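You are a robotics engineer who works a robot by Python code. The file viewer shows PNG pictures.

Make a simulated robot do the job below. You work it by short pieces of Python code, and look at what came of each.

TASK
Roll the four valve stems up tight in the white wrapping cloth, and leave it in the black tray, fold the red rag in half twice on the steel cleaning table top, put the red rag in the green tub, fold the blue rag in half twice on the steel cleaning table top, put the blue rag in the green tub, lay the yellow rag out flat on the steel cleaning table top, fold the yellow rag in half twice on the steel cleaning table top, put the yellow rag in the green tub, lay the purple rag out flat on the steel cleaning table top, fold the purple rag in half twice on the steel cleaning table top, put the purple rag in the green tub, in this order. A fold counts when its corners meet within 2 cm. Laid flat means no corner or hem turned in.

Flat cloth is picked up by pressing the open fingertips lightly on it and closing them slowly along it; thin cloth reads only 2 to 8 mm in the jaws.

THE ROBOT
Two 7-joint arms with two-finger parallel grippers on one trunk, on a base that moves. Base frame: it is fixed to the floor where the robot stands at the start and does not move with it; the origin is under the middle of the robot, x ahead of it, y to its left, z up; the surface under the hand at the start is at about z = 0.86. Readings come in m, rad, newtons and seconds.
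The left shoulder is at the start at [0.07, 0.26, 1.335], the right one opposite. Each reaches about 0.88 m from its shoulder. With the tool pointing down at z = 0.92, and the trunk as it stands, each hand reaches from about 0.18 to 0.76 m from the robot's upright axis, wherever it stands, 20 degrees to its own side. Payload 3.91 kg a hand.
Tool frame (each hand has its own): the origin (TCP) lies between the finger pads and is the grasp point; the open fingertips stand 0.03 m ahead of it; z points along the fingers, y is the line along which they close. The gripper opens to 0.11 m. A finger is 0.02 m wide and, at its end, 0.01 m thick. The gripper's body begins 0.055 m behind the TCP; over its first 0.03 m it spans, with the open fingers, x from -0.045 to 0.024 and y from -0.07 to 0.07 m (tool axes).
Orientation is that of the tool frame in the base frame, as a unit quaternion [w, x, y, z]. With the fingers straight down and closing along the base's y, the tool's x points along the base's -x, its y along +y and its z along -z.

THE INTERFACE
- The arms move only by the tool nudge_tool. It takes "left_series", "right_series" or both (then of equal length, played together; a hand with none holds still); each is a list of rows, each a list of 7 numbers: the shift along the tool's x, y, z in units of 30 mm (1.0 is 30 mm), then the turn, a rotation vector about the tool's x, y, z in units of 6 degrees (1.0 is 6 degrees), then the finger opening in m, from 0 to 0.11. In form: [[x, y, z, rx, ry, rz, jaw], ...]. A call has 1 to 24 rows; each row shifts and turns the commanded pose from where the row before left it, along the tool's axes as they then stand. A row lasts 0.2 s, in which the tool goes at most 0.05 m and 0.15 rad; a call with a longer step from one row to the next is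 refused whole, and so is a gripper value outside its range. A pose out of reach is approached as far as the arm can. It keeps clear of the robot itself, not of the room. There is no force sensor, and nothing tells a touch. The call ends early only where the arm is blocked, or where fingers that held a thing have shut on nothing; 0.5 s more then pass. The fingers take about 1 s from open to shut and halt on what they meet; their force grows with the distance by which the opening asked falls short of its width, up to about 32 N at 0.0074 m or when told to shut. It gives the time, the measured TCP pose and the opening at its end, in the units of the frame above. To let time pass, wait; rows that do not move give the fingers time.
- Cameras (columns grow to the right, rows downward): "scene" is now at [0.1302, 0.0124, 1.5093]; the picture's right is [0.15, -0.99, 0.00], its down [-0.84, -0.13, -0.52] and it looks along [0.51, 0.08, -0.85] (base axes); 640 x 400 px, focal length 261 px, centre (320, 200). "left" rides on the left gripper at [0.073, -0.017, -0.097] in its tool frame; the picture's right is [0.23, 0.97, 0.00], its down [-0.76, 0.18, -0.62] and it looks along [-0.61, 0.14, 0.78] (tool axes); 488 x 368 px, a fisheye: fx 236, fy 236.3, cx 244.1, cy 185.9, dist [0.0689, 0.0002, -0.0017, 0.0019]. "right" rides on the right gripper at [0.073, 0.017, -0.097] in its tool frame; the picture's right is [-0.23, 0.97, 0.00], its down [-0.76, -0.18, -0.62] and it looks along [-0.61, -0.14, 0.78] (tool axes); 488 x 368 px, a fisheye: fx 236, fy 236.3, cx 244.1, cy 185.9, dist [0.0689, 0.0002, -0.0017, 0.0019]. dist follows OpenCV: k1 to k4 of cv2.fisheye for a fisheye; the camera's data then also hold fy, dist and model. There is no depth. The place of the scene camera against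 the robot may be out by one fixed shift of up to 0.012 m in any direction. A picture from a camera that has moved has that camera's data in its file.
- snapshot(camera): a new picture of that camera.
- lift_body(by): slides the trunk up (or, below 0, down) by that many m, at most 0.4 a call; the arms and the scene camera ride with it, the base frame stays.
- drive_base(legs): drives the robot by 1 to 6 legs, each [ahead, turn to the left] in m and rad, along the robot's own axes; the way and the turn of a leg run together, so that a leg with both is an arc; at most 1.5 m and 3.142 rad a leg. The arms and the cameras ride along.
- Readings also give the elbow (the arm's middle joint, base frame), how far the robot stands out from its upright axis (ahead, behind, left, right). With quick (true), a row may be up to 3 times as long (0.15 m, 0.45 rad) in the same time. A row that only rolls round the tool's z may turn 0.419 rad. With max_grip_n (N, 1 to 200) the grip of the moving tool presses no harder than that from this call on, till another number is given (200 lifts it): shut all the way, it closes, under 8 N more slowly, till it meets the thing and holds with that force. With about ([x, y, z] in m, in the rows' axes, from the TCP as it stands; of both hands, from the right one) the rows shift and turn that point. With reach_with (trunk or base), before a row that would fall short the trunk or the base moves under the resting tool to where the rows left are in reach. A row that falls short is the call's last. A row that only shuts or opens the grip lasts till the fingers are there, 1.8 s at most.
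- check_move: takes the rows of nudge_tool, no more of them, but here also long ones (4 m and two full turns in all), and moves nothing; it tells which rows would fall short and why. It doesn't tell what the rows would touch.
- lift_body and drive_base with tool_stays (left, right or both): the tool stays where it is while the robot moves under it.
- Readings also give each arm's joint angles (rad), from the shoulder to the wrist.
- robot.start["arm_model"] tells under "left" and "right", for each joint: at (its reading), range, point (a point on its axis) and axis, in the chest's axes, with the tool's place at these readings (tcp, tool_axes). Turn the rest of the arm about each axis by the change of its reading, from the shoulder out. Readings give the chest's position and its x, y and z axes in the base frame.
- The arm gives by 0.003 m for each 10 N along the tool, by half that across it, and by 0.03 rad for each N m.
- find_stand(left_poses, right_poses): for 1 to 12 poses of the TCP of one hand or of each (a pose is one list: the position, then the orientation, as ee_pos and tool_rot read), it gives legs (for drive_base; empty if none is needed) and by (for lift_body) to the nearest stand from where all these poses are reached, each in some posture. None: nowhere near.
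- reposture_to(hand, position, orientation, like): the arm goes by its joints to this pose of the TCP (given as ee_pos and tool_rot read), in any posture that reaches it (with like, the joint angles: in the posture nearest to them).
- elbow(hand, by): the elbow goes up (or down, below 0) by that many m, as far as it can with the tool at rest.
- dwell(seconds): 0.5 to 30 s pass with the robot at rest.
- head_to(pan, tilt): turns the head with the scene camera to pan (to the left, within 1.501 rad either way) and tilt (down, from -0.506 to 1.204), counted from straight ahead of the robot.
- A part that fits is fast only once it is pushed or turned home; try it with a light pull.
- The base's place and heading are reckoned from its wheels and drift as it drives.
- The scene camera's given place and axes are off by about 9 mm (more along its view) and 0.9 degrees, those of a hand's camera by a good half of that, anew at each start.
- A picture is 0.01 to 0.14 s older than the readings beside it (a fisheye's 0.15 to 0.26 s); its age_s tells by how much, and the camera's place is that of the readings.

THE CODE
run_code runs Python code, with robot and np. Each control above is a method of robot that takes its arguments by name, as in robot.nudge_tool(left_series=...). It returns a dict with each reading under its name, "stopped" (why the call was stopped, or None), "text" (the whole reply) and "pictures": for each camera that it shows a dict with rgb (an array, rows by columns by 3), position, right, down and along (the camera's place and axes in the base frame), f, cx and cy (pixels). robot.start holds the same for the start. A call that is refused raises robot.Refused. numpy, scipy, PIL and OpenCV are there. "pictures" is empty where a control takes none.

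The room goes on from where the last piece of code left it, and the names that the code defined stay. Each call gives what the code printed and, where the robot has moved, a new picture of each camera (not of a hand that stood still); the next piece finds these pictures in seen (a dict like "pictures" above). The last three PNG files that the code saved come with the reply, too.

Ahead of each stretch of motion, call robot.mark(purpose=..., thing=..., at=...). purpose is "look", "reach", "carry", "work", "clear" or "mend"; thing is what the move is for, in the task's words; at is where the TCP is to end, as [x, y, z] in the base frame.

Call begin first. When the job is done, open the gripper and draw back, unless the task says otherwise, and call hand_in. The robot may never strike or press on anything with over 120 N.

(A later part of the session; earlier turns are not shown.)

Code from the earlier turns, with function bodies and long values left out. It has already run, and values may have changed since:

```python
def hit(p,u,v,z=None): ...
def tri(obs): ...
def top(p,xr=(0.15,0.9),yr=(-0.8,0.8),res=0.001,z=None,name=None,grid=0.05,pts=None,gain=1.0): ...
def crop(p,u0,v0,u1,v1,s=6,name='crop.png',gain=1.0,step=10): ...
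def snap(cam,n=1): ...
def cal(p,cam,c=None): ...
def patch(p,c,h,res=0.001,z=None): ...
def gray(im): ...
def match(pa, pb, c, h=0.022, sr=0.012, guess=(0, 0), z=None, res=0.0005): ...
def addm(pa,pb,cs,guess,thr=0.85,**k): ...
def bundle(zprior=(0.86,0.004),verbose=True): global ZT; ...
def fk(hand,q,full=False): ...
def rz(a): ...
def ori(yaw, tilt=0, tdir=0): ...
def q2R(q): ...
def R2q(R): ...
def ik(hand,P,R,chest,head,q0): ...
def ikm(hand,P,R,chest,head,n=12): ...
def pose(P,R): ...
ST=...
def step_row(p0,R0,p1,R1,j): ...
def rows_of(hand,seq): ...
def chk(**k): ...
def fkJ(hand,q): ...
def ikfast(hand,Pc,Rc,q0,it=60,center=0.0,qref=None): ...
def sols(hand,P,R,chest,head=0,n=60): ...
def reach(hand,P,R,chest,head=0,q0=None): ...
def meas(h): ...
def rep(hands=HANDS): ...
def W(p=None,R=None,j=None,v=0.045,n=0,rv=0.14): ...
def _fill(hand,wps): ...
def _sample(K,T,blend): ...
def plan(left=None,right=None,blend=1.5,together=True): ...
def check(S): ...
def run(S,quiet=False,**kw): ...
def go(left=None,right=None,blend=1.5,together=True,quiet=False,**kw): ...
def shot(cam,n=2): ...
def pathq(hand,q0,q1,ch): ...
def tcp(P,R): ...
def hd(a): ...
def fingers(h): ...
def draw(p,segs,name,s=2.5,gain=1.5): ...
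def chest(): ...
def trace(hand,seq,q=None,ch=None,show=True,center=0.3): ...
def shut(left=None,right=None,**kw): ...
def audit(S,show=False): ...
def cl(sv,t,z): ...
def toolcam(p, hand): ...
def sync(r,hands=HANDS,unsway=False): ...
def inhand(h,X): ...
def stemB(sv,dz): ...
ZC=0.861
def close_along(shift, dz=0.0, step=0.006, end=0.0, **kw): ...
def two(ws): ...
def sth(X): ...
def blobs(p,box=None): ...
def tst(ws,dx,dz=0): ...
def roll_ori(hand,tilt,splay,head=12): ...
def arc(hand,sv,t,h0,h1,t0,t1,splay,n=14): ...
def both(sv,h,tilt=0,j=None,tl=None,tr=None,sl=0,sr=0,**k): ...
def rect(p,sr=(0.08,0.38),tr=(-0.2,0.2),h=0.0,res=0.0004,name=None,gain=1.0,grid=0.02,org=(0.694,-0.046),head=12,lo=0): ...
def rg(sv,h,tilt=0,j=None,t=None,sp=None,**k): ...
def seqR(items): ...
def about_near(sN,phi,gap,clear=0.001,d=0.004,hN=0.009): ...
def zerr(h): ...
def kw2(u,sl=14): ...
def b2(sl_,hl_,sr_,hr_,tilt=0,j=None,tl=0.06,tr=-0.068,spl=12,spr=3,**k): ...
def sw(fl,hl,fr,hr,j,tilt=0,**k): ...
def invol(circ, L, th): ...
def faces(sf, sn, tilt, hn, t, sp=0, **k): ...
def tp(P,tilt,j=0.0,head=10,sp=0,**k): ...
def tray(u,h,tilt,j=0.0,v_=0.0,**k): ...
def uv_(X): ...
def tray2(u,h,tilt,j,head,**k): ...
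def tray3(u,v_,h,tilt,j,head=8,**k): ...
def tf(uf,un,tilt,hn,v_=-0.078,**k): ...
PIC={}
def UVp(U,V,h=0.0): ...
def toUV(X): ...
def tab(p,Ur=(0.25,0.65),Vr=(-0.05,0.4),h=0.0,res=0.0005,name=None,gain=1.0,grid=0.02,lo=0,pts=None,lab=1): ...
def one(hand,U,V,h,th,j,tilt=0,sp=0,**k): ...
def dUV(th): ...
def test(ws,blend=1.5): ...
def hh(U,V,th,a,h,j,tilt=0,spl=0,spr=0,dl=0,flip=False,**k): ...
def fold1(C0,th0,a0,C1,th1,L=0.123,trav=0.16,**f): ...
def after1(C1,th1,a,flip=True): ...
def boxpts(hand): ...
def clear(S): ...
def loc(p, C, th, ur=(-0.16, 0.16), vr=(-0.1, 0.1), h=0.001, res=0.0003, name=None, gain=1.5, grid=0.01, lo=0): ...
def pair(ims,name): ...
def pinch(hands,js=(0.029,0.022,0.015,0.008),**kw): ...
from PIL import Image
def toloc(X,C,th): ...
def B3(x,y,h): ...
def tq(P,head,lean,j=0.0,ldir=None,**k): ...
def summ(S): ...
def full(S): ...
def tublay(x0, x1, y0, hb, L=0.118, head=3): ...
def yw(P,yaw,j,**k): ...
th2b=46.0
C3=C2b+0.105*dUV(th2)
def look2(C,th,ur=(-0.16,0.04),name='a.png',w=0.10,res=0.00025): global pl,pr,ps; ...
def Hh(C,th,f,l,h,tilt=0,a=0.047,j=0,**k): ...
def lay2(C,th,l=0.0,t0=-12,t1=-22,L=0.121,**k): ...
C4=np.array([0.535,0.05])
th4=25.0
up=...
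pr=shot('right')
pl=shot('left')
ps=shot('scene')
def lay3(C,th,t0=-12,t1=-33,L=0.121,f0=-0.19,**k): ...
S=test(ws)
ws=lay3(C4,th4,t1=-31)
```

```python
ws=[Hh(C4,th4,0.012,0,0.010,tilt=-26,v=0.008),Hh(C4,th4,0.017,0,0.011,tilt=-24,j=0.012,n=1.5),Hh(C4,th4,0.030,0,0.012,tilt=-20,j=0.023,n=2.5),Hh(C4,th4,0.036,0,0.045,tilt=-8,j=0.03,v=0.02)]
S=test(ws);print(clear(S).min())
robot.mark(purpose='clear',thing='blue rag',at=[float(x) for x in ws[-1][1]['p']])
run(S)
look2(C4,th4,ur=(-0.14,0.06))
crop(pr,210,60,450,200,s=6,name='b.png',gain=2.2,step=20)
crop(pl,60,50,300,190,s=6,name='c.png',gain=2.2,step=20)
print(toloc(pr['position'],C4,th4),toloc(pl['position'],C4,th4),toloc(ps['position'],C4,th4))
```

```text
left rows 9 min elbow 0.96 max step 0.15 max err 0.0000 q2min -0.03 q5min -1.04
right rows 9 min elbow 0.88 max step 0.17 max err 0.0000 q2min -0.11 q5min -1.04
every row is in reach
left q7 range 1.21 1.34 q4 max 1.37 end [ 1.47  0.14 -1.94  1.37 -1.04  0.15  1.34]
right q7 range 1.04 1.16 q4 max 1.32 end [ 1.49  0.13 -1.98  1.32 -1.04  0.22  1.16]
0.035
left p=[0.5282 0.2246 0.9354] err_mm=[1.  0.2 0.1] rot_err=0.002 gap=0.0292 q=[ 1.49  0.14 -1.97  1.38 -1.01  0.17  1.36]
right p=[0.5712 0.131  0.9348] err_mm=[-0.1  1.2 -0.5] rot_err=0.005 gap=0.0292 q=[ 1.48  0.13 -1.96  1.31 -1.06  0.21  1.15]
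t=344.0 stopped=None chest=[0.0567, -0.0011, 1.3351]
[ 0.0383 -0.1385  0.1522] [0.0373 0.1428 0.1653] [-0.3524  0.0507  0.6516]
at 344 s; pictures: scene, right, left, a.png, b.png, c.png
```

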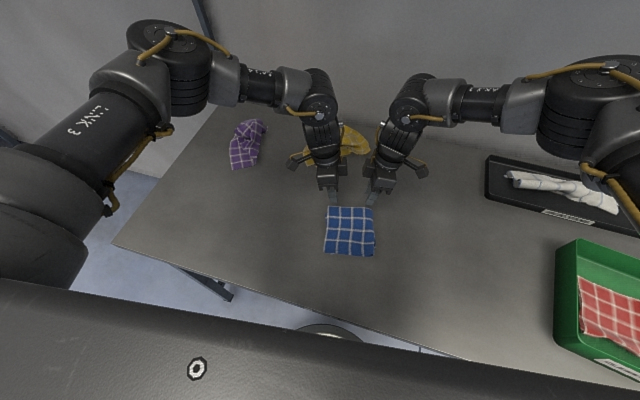

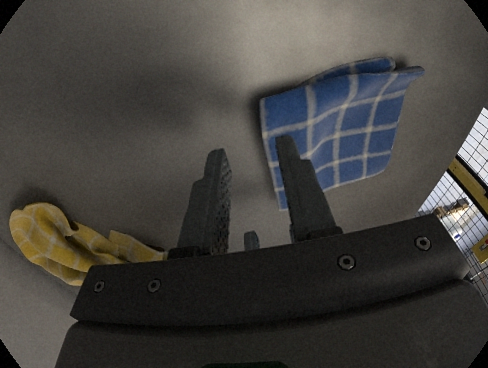

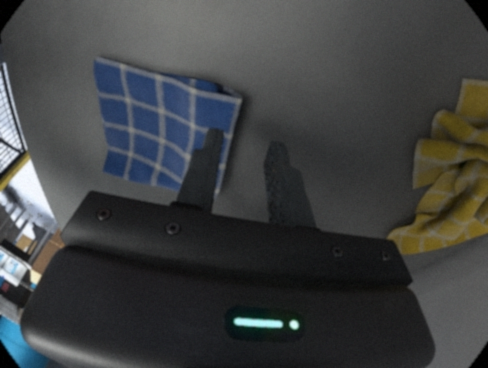

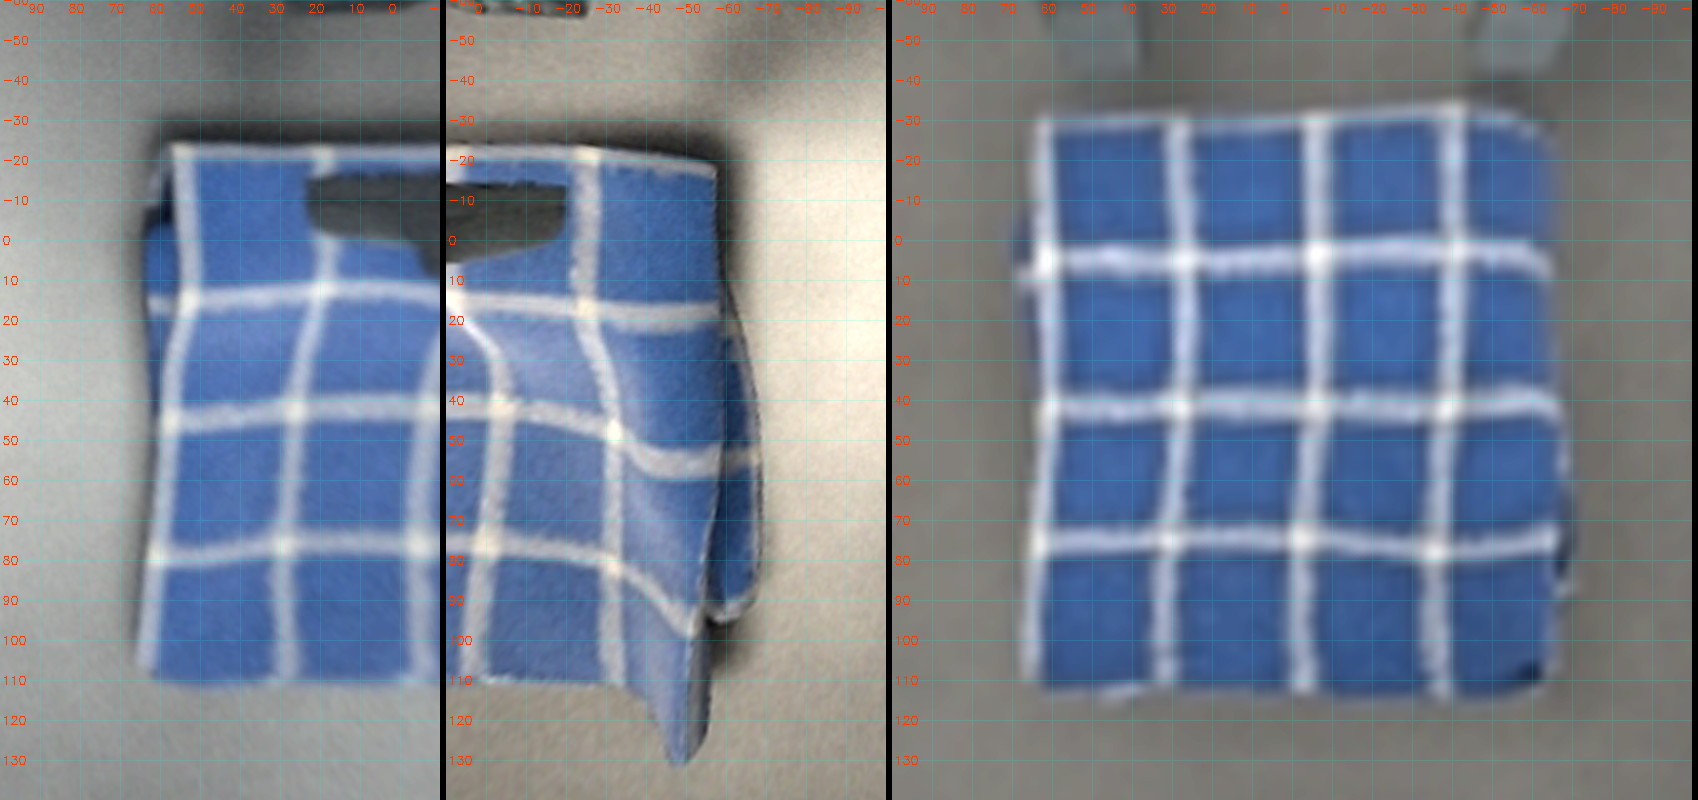

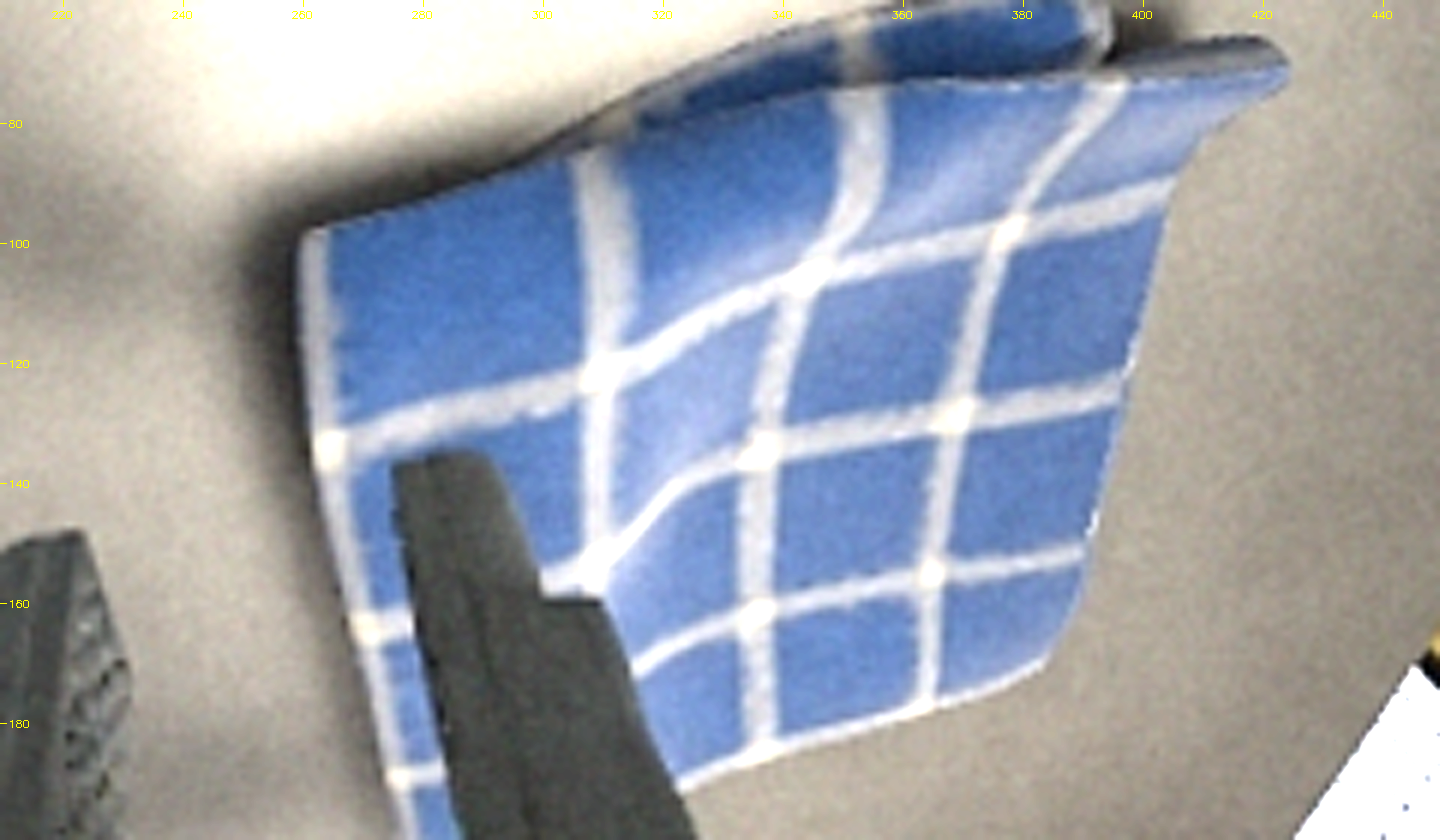

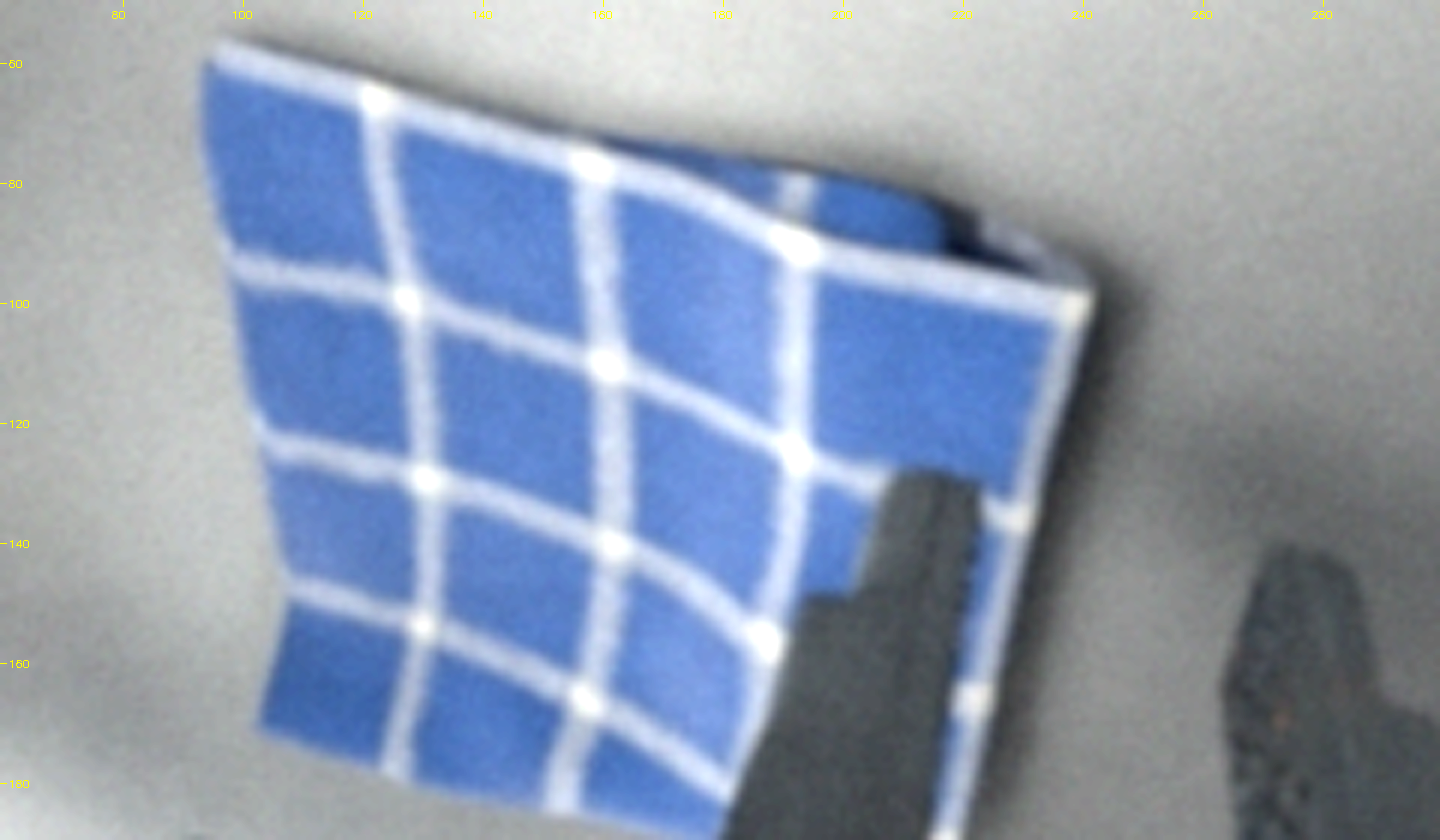

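```python
PIC['r1']=pr;PIC['l1']=pl;PIC['s1']=ps
for k in PIC: print(k,toUV(PIC[k]['position']))
a=tab(PIC['s0'],Ur=(0.62,0.90),Vr=(0.02,0.30),h=0.01,res=0.0004,gain=1.5,grid=0.02)
b=tab(PIC['l0'],Ur=(0.62,0.90),Vr=(0.02,0.30),h=0.01,res=0.0004,gain=1.5,grid=0.02)
pair([a,b],'a.png')
a=tab(pl,Ur=(0.62,0.90),Vr=(0.02,0.30),h=0.01,res=0.0004,gain=1.8,grid=0.02)
b=tab(pr,Ur=(0.62,0.90),Vr=(0.02,0.30),h=0.01,res=0.0004,gain=1.8,grid=0.02)
pair([a,b],'b.png')
crop(pl,370,60,488,280,s=5,name='c.png',gain=1.8,step=20)
```

```text
s0 [ 0.3283 -0.0553  0.6513]
l0 [0.5947 0.1947 0.2371]
r1 [ 0.6035 -0.0764  0.1522]
l1 [0.5393 0.1975 0.1653]
s1 [0.1802 0.0201 0.6516]
at 344 s; pictures: a.png, b.png, c.png
```

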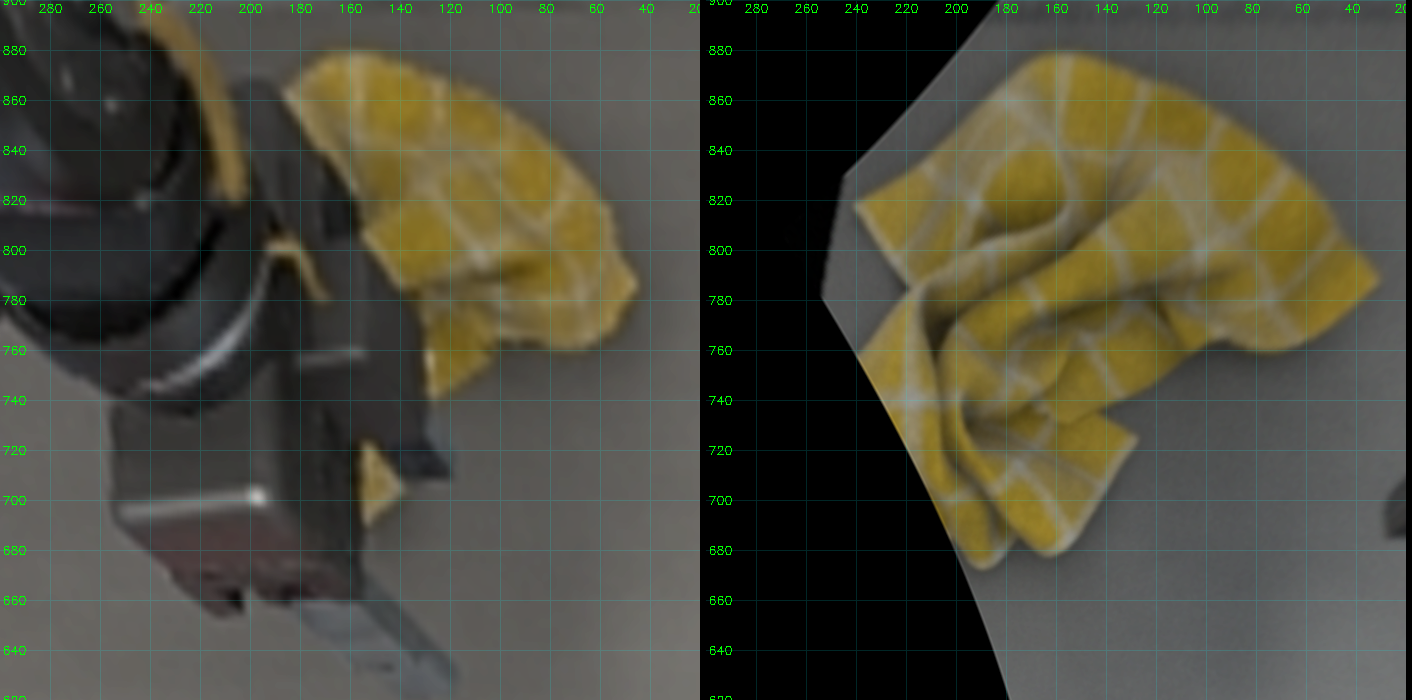

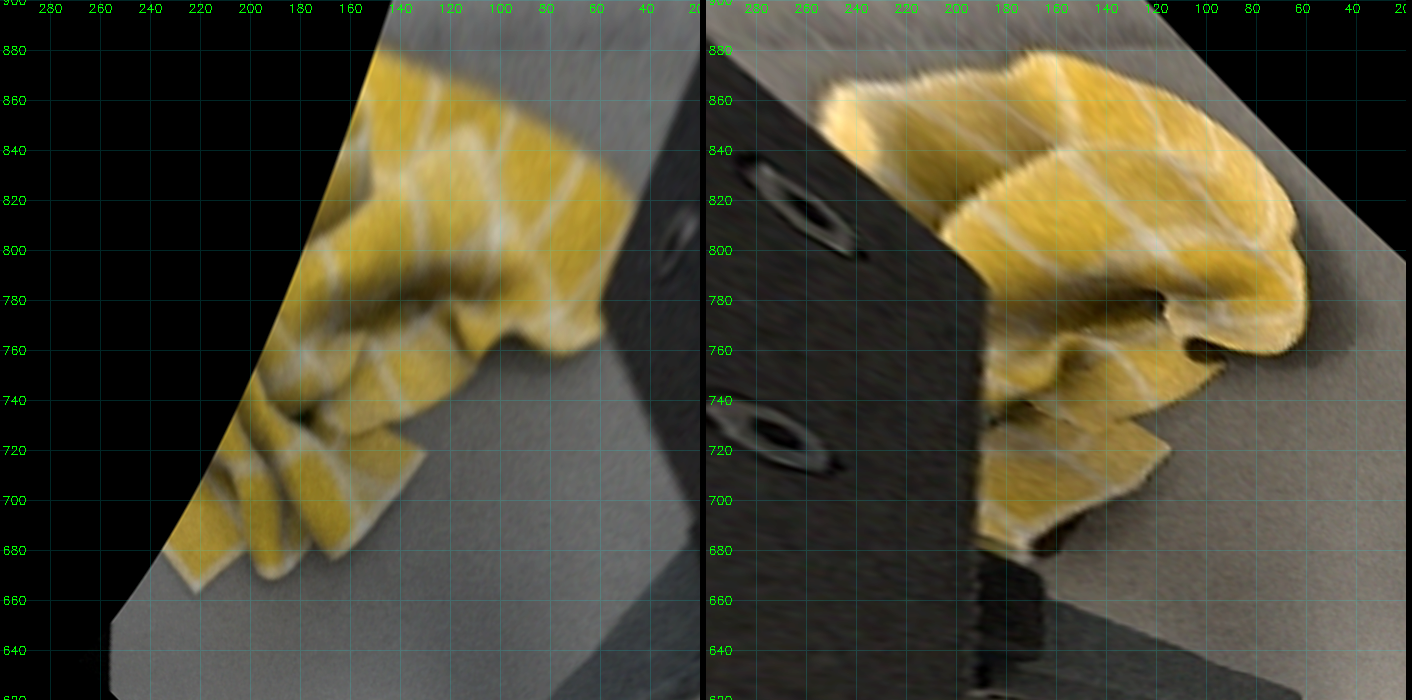

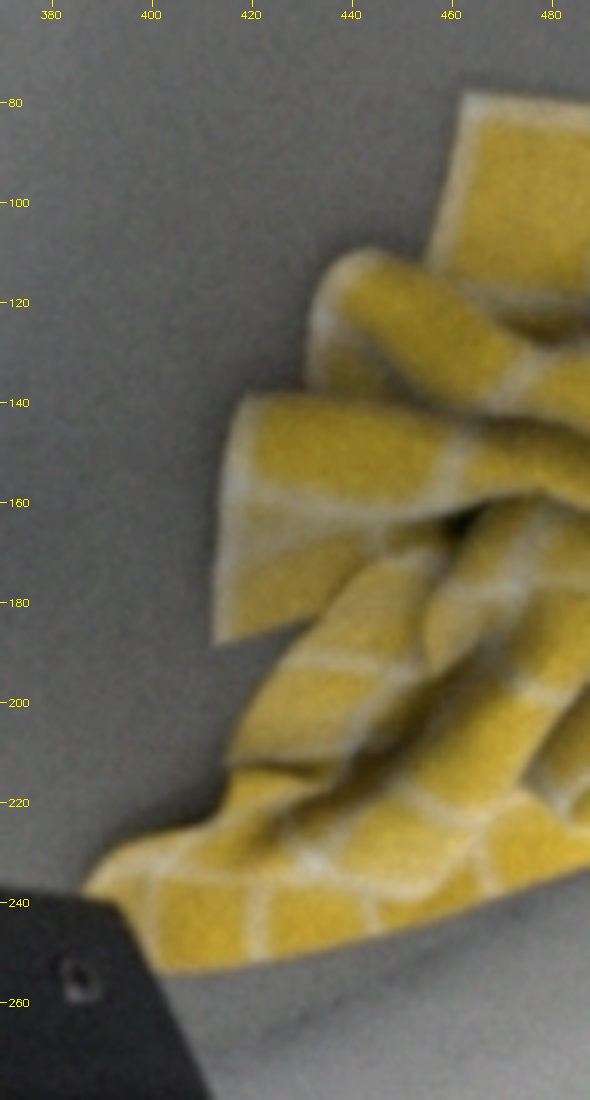

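```python
def Ro(C,th,f,l,h,j,tilt=0,sp=0,hand='right',dth=0,**k):
    P=np.array(C)+f*dUV(th)+l*dUV(th+90);return one(hand,*P,h,th+dth,j,tilt=tilt,sp=sp,**k)
wr=[Ro(C4,th4,0.028,-0.035,0.045,0.034,tilt=-5,sp=7,n=3),Ro(C4,th4,0.014,0.005,0.028,0.034,v=0.015),Ro(C4,th4,0.014,0.005,0.014,0.034,v=0.01),Ro(C4,th4,0.014,0.005,0.0015,0.034,v=0.006)]
PA=np.array([0.665,0.222])+0.022*dUV(52)+0.012*dUV(-39)
wl=[one('left',0.60,0.17,0.07,36,0.03,sp=6,v=0.03),one('left',*PA,0.055,52,0.03,v=0.025)]
S=plan(left=wl,right=wr,together=False);full(S);print(clear(S))
assert 'short' not in check(S)
robot.mark(purpose='mend',thing='blue rag',at=[float(x) for x in wr[-1]['p']])
run(S)
pinch(['right'],js=(0.028,0.022,0.016,0.010))
pr=shot('right');ps=shot('scene');pl=shot('left')
a=loc(pr,C4,th4,ur=(-0.14,0.06),vr=(-0.09,0.09),res=0.00025,gain=1.8)
b=loc(ps,C4,th4,ur=(-0.14,0.06),vr=(-0.09,0.09),res=0.00025,gain=1.8)
pair([a,b],'a.png')
crop(pr,180,0,480,260,s=4,name='b.png',gain=1.8,step=20)
PIC['l2']=pl
tab(pl,Ur=(0.62,0.86),Vr=(0.10,0.30),h=0.003,res=0.00025,gain=1.8,grid=0.01,lab=2,name='c.png');
```

```text
left 12 min [ 1.49 -0.04 -2.23  0.66 -1.14  0.07  1.35] max [ 1.54  0.21 -1.95  1.41 -1.04  0.45  1.47] step 0.19 err 0.0000
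right 12 min [ 1.4  -0.07 -2.    1.29 -1.14 -0.06  1.16] max [ 1.5   0.13 -1.98  1.39 -1.05  0.21  1.36] step 0.05 err 0.0000
every row is in reach
[0.038 0.046 0.056 0.057 0.045 0.033 0.035 0.057 0.066 0.067 0.068 0.069]
left p=[0.628 0.365 0.946] err_mm=[ 0.8 -0.2  0. ] rot_err=0.002 gap=0.0292 q=[ 1.48 -0.04 -2.14  0.59 -1.15  0.4   1.3 ]
right p=[0.5231 0.1716 0.8932] err_mm=[-0.4  1.   0.7] rot_err=0.003 gap=0.0323 q=[ 1.42 -0.08 -2.02  1.3  -1.12 -0.03  1.32]
t=346.7 stopped=None chest=[0.0563, -0.0014, 1.3352]
right p=[0.5233 0.172  0.8933] err_mm=[-0.2  1.4  0.8] rot_err=0.006 gap=0.0092 q=[ 1.42 -0.08 -2.01  1.29 -1.12 -0.03  1.32]
t=353.8 stopped=None chest=[0.0559, -0.0014, 1.3351]
at 354 s; pictures: scene, right, left, a.png, b.png, c.png
```

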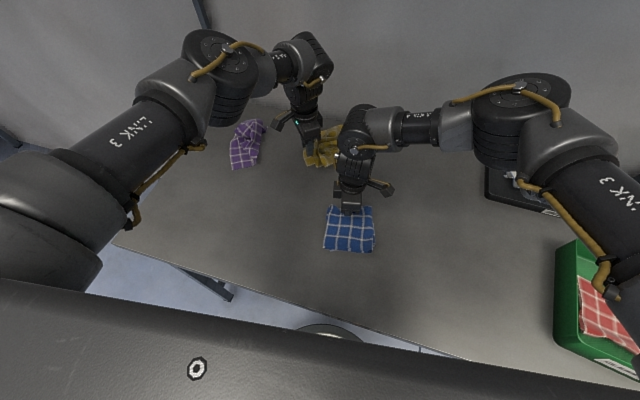

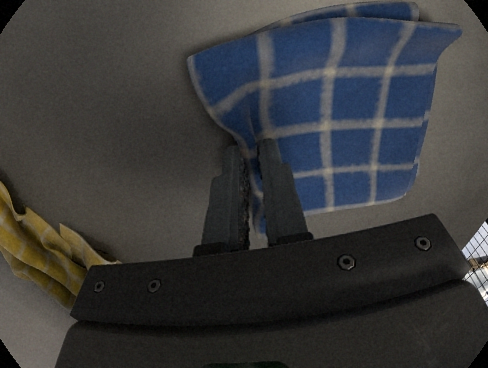

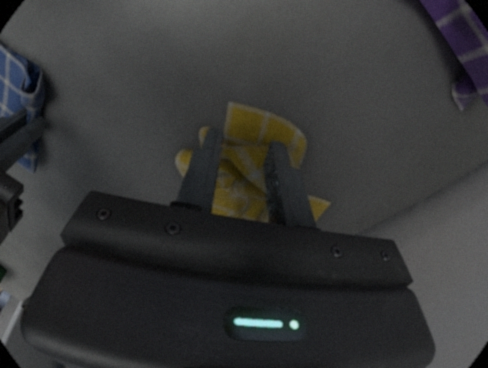

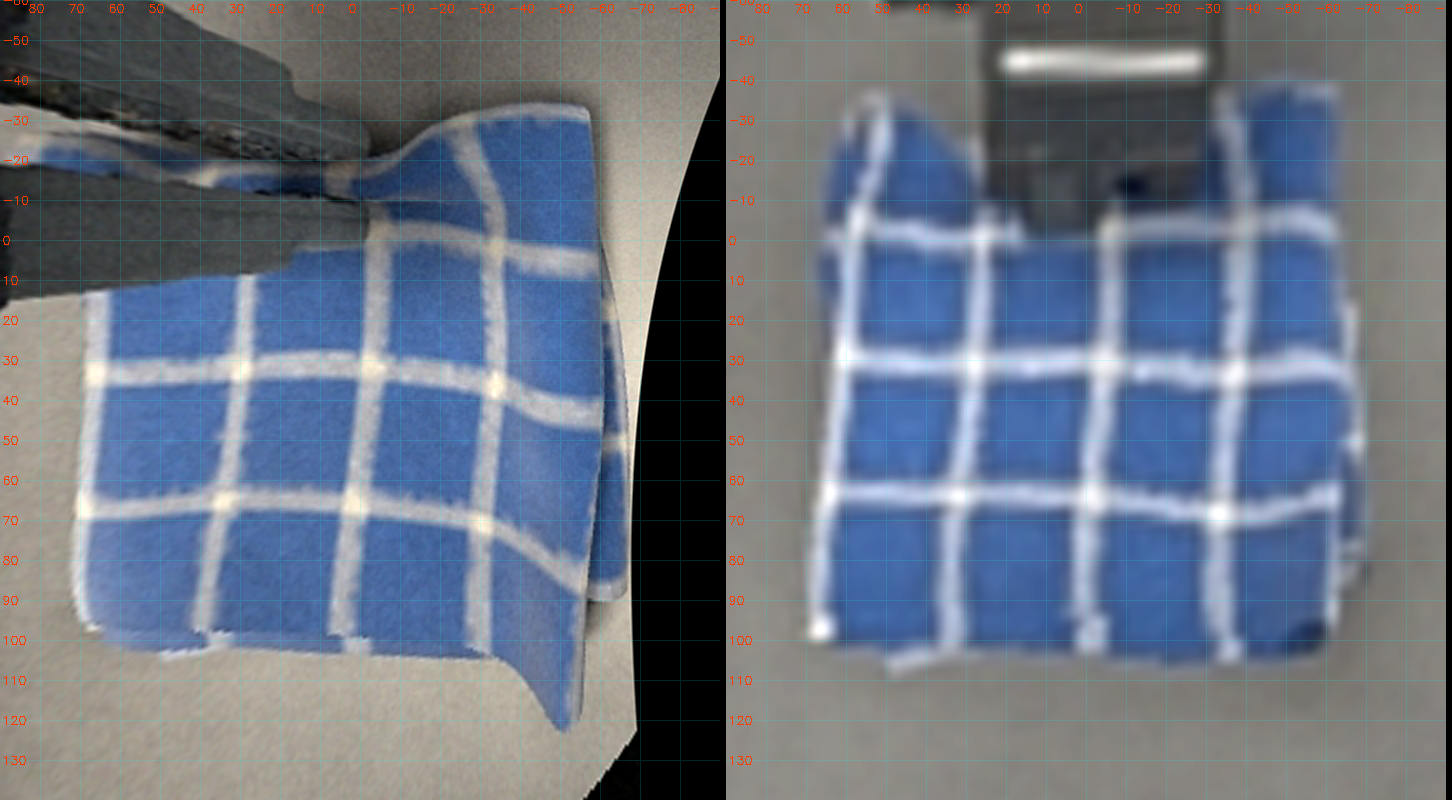

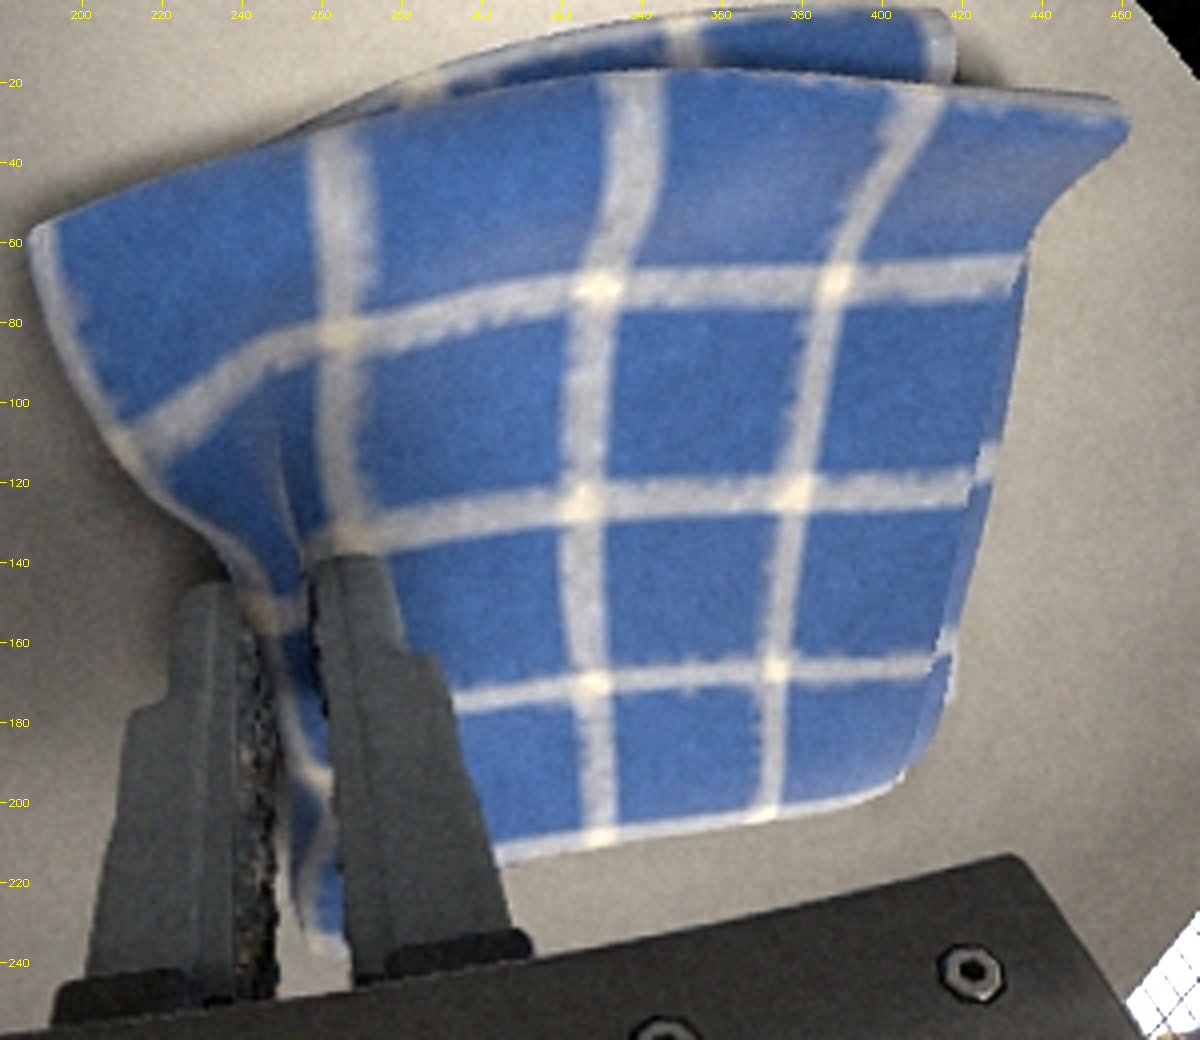

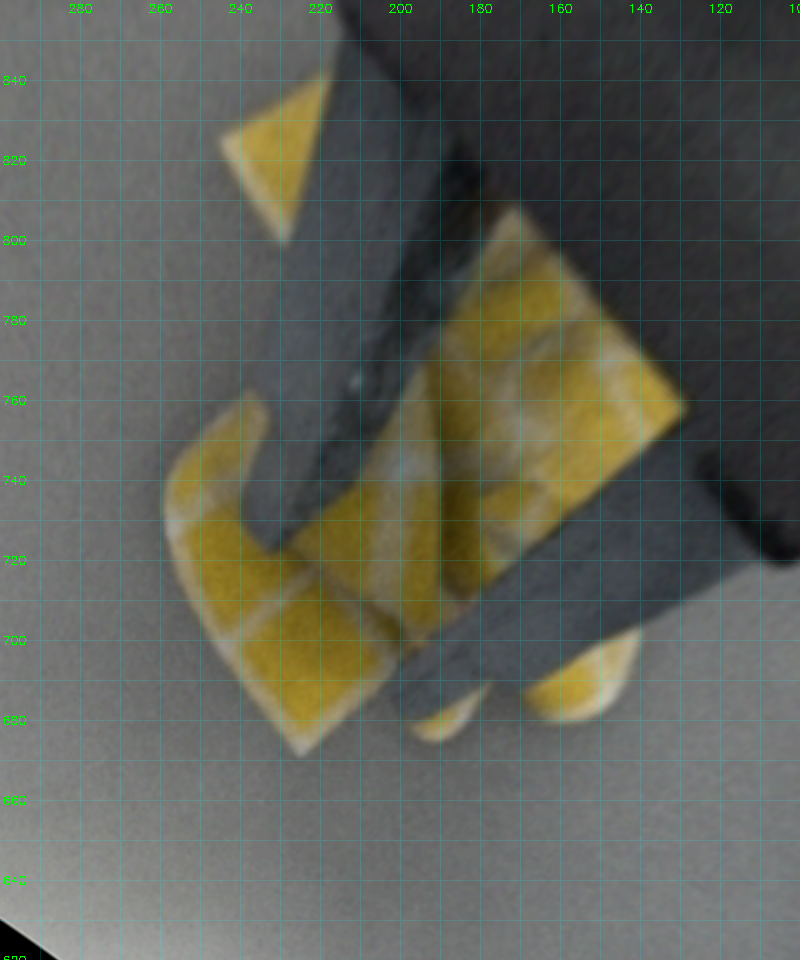

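```python
def avg(cam,n=6):
    return cal(snap(cam,n),cam)
pr=avg('right');ps=avg('scene');pl=avg('left')
crop(pr,370,120,440,215,s=10,name='a.png',gain=2.2,step=10)
a=loc(pr,C4,th4,ur=(-0.125,-0.06),vr=(0.0,0.09),res=0.00012,gain=2.0,h=0.003)
b=loc(ps,C4,th4,ur=(-0.125,-0.06),vr=(0.0,0.09),res=0.00012,gain=1.8,h=0.003)
pair([a,b],'b.png')
crop(pl,0,30,80,190,s=6,name='c.png',gain=2.5,step=10)
```

```text
at 354 s; pictures: a.png, b.png, c.png
```

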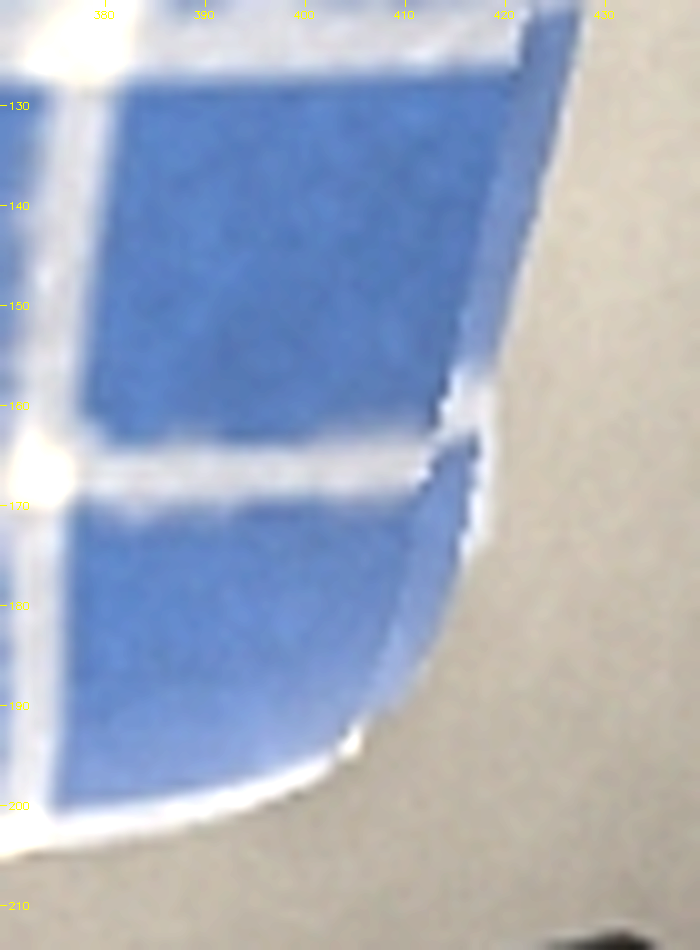

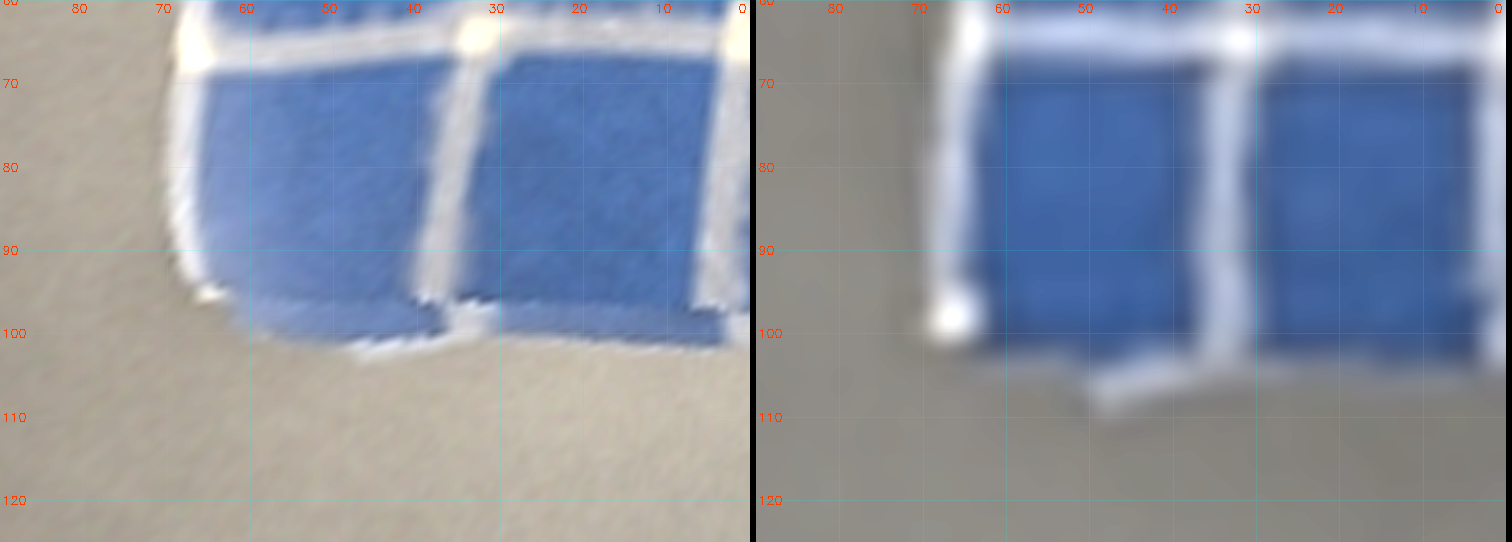

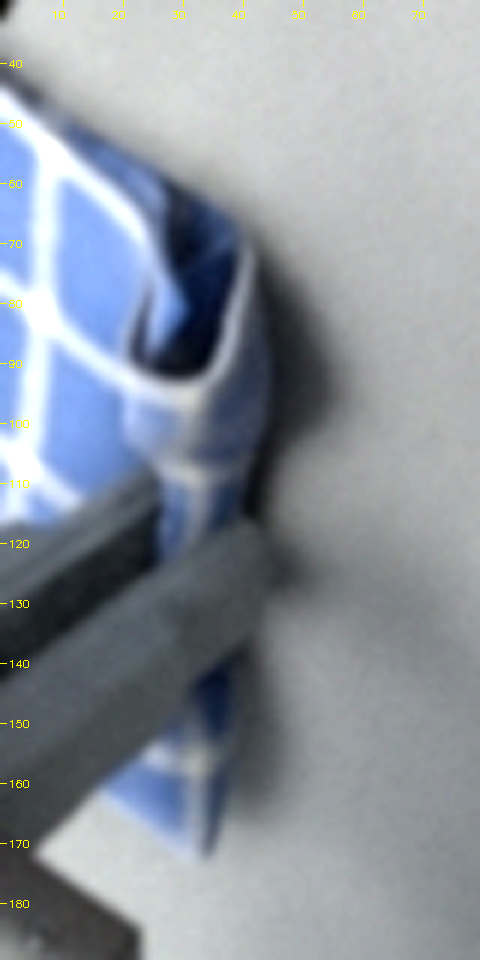

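```python
ST['jaw']['right']=0.0
C5=C4+(-0.012)*dUV(th4)+(-0.015)*dUV(th4+90)
up=[Ro(C4,th4,0.012,0.005,0.018,0,v=0.01),Ro(C4,th4,-0.02,0.003,0.075,0,v=0.025),Ro(C4,th4,-0.095,-0.003,0.135,0,tilt=-4,v=0.03),Ro(C5,th4,-0.175,0,0.142,0,tilt=-8,v=0.025)]
def lay1(C,th,t0=-8,t1=-22,L=0.116,f0=-0.175,**k):
    return [Ro(C,th,f0+0.020,0,L-0.002,0,tilt=t0-2,v=0.015),Ro(C,th,f0+0.06,0,L-0.024,0,tilt=t0-7,v=0.02),Ro(C,th,f0+0.108,0,0.054,0,tilt=t1+2,v=0.02),Ro(C,th,f0+0.146,0,0.025,0,tilt=t1,v=0.016),Ro(C,th,0,0,0.012,0,tilt=t1,v=0.012)]
S=plan(right=up+lay1(C5,th4));full(S);print(clear(S).min())
assert 'short' not in check(S)
robot.mark(purpose='mend',thing='blue rag',at=[float(x) for x in S['right'][-1][0]])
go(right=up)
pr=shot('right');pl=shot('left');ps=shot('scene')
crop(pr,130,0,390,240,s=4,name='a.png',gain=2.0,step=20)
crop(ps,300,230,400,320,s=10,name='b.png',gain=2.0,step=10)
```

```text
right 27 min [ 1.41 -0.18 -2.24  1.01 -1.14 -0.05  1.17] max [ 1.78  0.02 -1.98  2.2  -1.04  0.59  2.09] step 0.11 err 0.0000
every row is in reach
0.067
right p=[0.3532 0.0699 1.0318] err_mm=[-0.4  0.6 -0.9] rot_err=0.006 gap=0.0031 q=[ 1.69  0.   -1.87  2.23 -1.19  0.04  2.12]
t=356.8 stopped=None chest=[0.0566, -0.0011, 1.3334]
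at 357 s; pictures: scene, right, a.png, b.png
```

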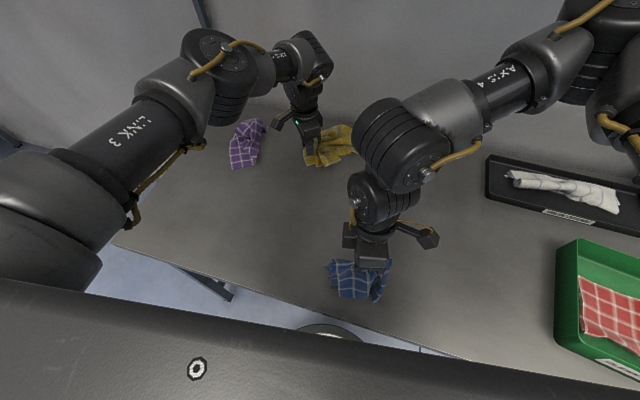

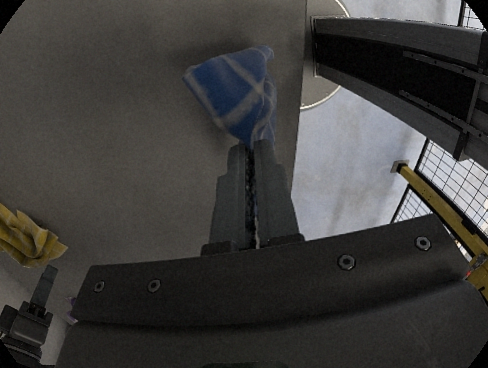

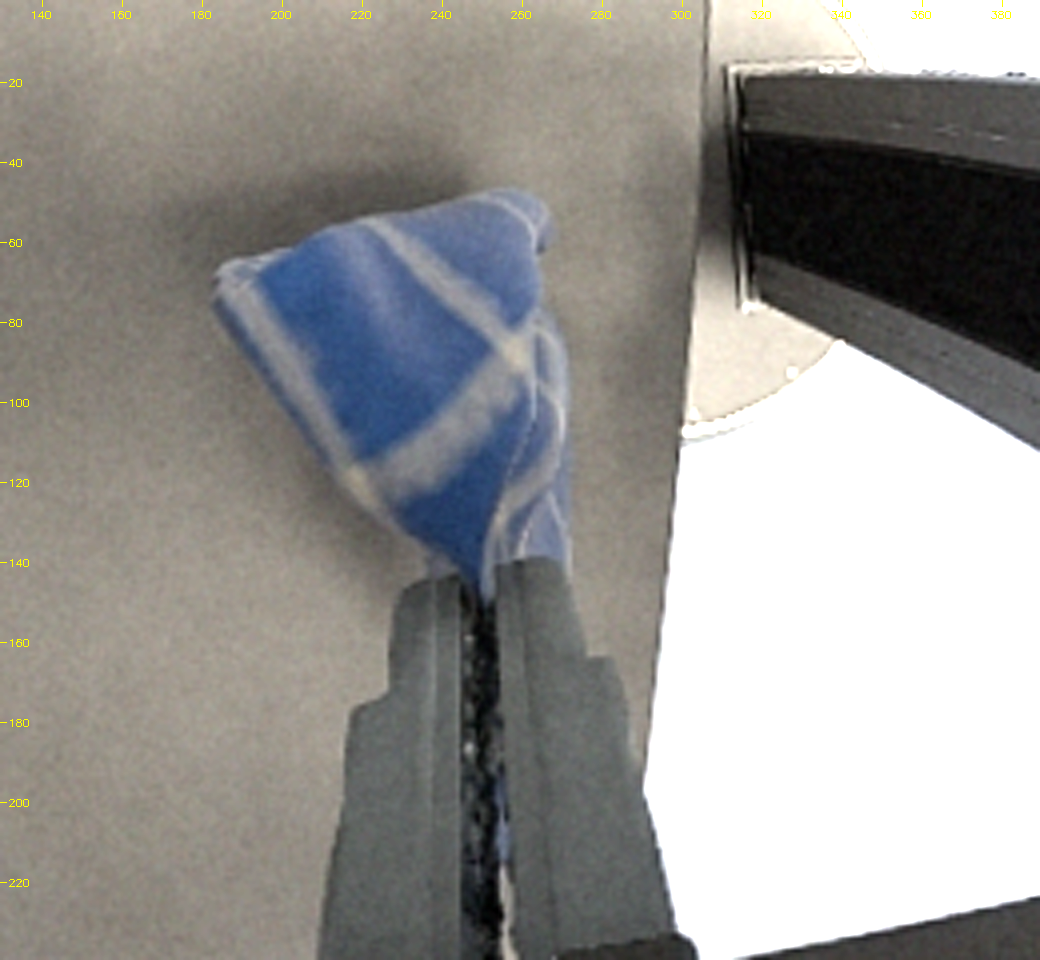

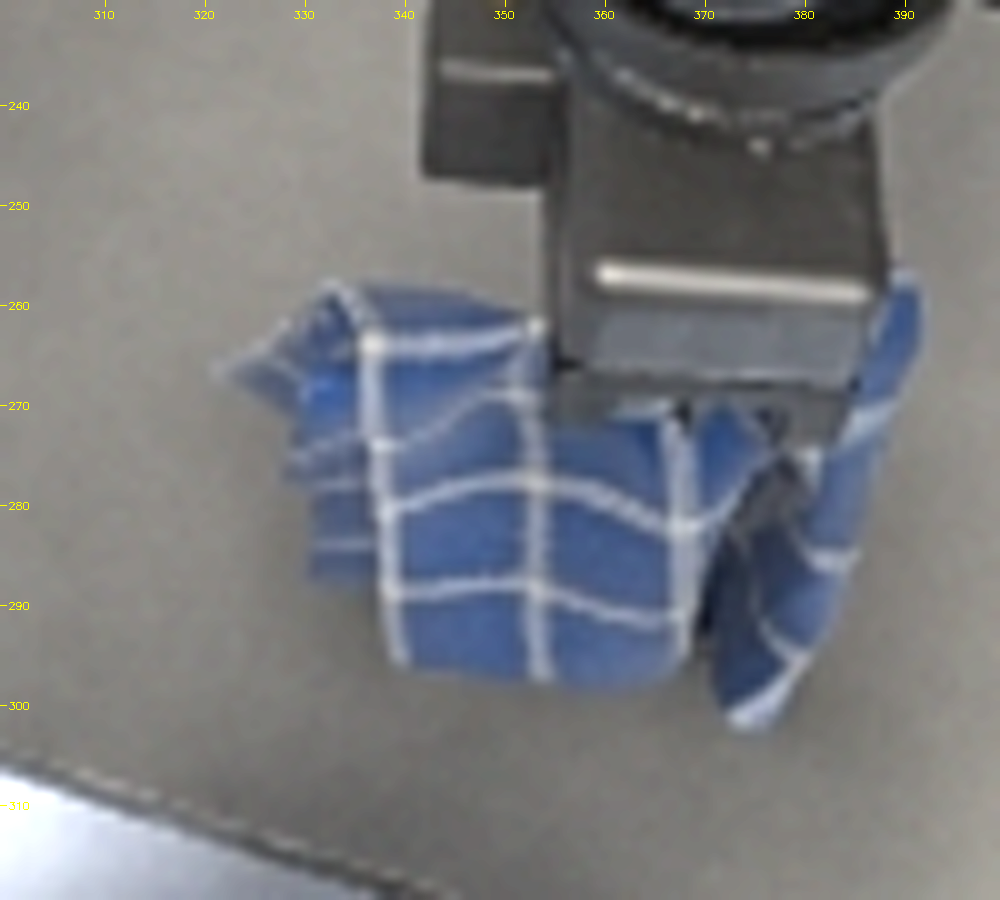

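```python
pl=avg('left');ps=avg('scene');pr=avg('right')
Image.fromarray(np.clip(pl['rgb']*1.8,0,255).astype(np.uint8)).resize((976,736),Image.LANCZOS).save('a.png')
crop(ps,310,245,400,310,s=14,name='b.png',gain=2.0,step=10)
crop(pr,170,30,290,160,s=8,name='c.png',gain=2.2,step=10)
print(toloc(pr['position'],C5,th4),toloc(ps['position'],C5,th4),toloc(meas('right')[0]+0.03*meas('right')[1][:,2],C5,th4))
for nm,(u,v) in dict(c1=(339.5,296),c23=(330.5,287.5),c4=(321,267),T1=(374,302),ridgeL=(333,258),ridgeR=(390,257)).items():
    print(nm,[np.round(toloc(hit(ps,u,v,ZC+h),C5,th4),3) for h in (0.02,0.05,0.14)])
```

```text
[-0.1709 -0.0723  0.2628] [-0.3408  0.0659  0.6499] [-0.1752  0.0008  0.1411]
c1 [array([-0.21 ,  0.035,  0.02 ]), array([-0.217,  0.036,  0.05 ]), array([-0.235,  0.041,  0.14 ])]
c23 [array([-0.193,  0.057,  0.02 ]), array([-0.2  ,  0.057,  0.05 ]), array([-0.221,  0.058,  0.14 ])]
c4 [array([-0.146,  0.083,  0.02 ]), array([-0.155,  0.082,  0.05 ]), array([-0.183,  0.079,  0.14 ])]
T1 [array([-0.217, -0.044,  0.02 ]), array([-0.223, -0.039,  0.05 ]), array([-0.241, -0.023,  0.14 ])]
ridgeL [array([-0.121,  0.055,  0.02 ]), array([-0.131,  0.055,  0.05 ]), array([-0.163,  0.057,  0.14 ])]
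ridgeR [array([-0.107, -0.087,  0.02 ]), array([-0.118, -0.08 ,  0.05 ]), array([-0.152, -0.058,  0.14 ])]
at 359 s; pictures: a.png, b.png, c.png
```

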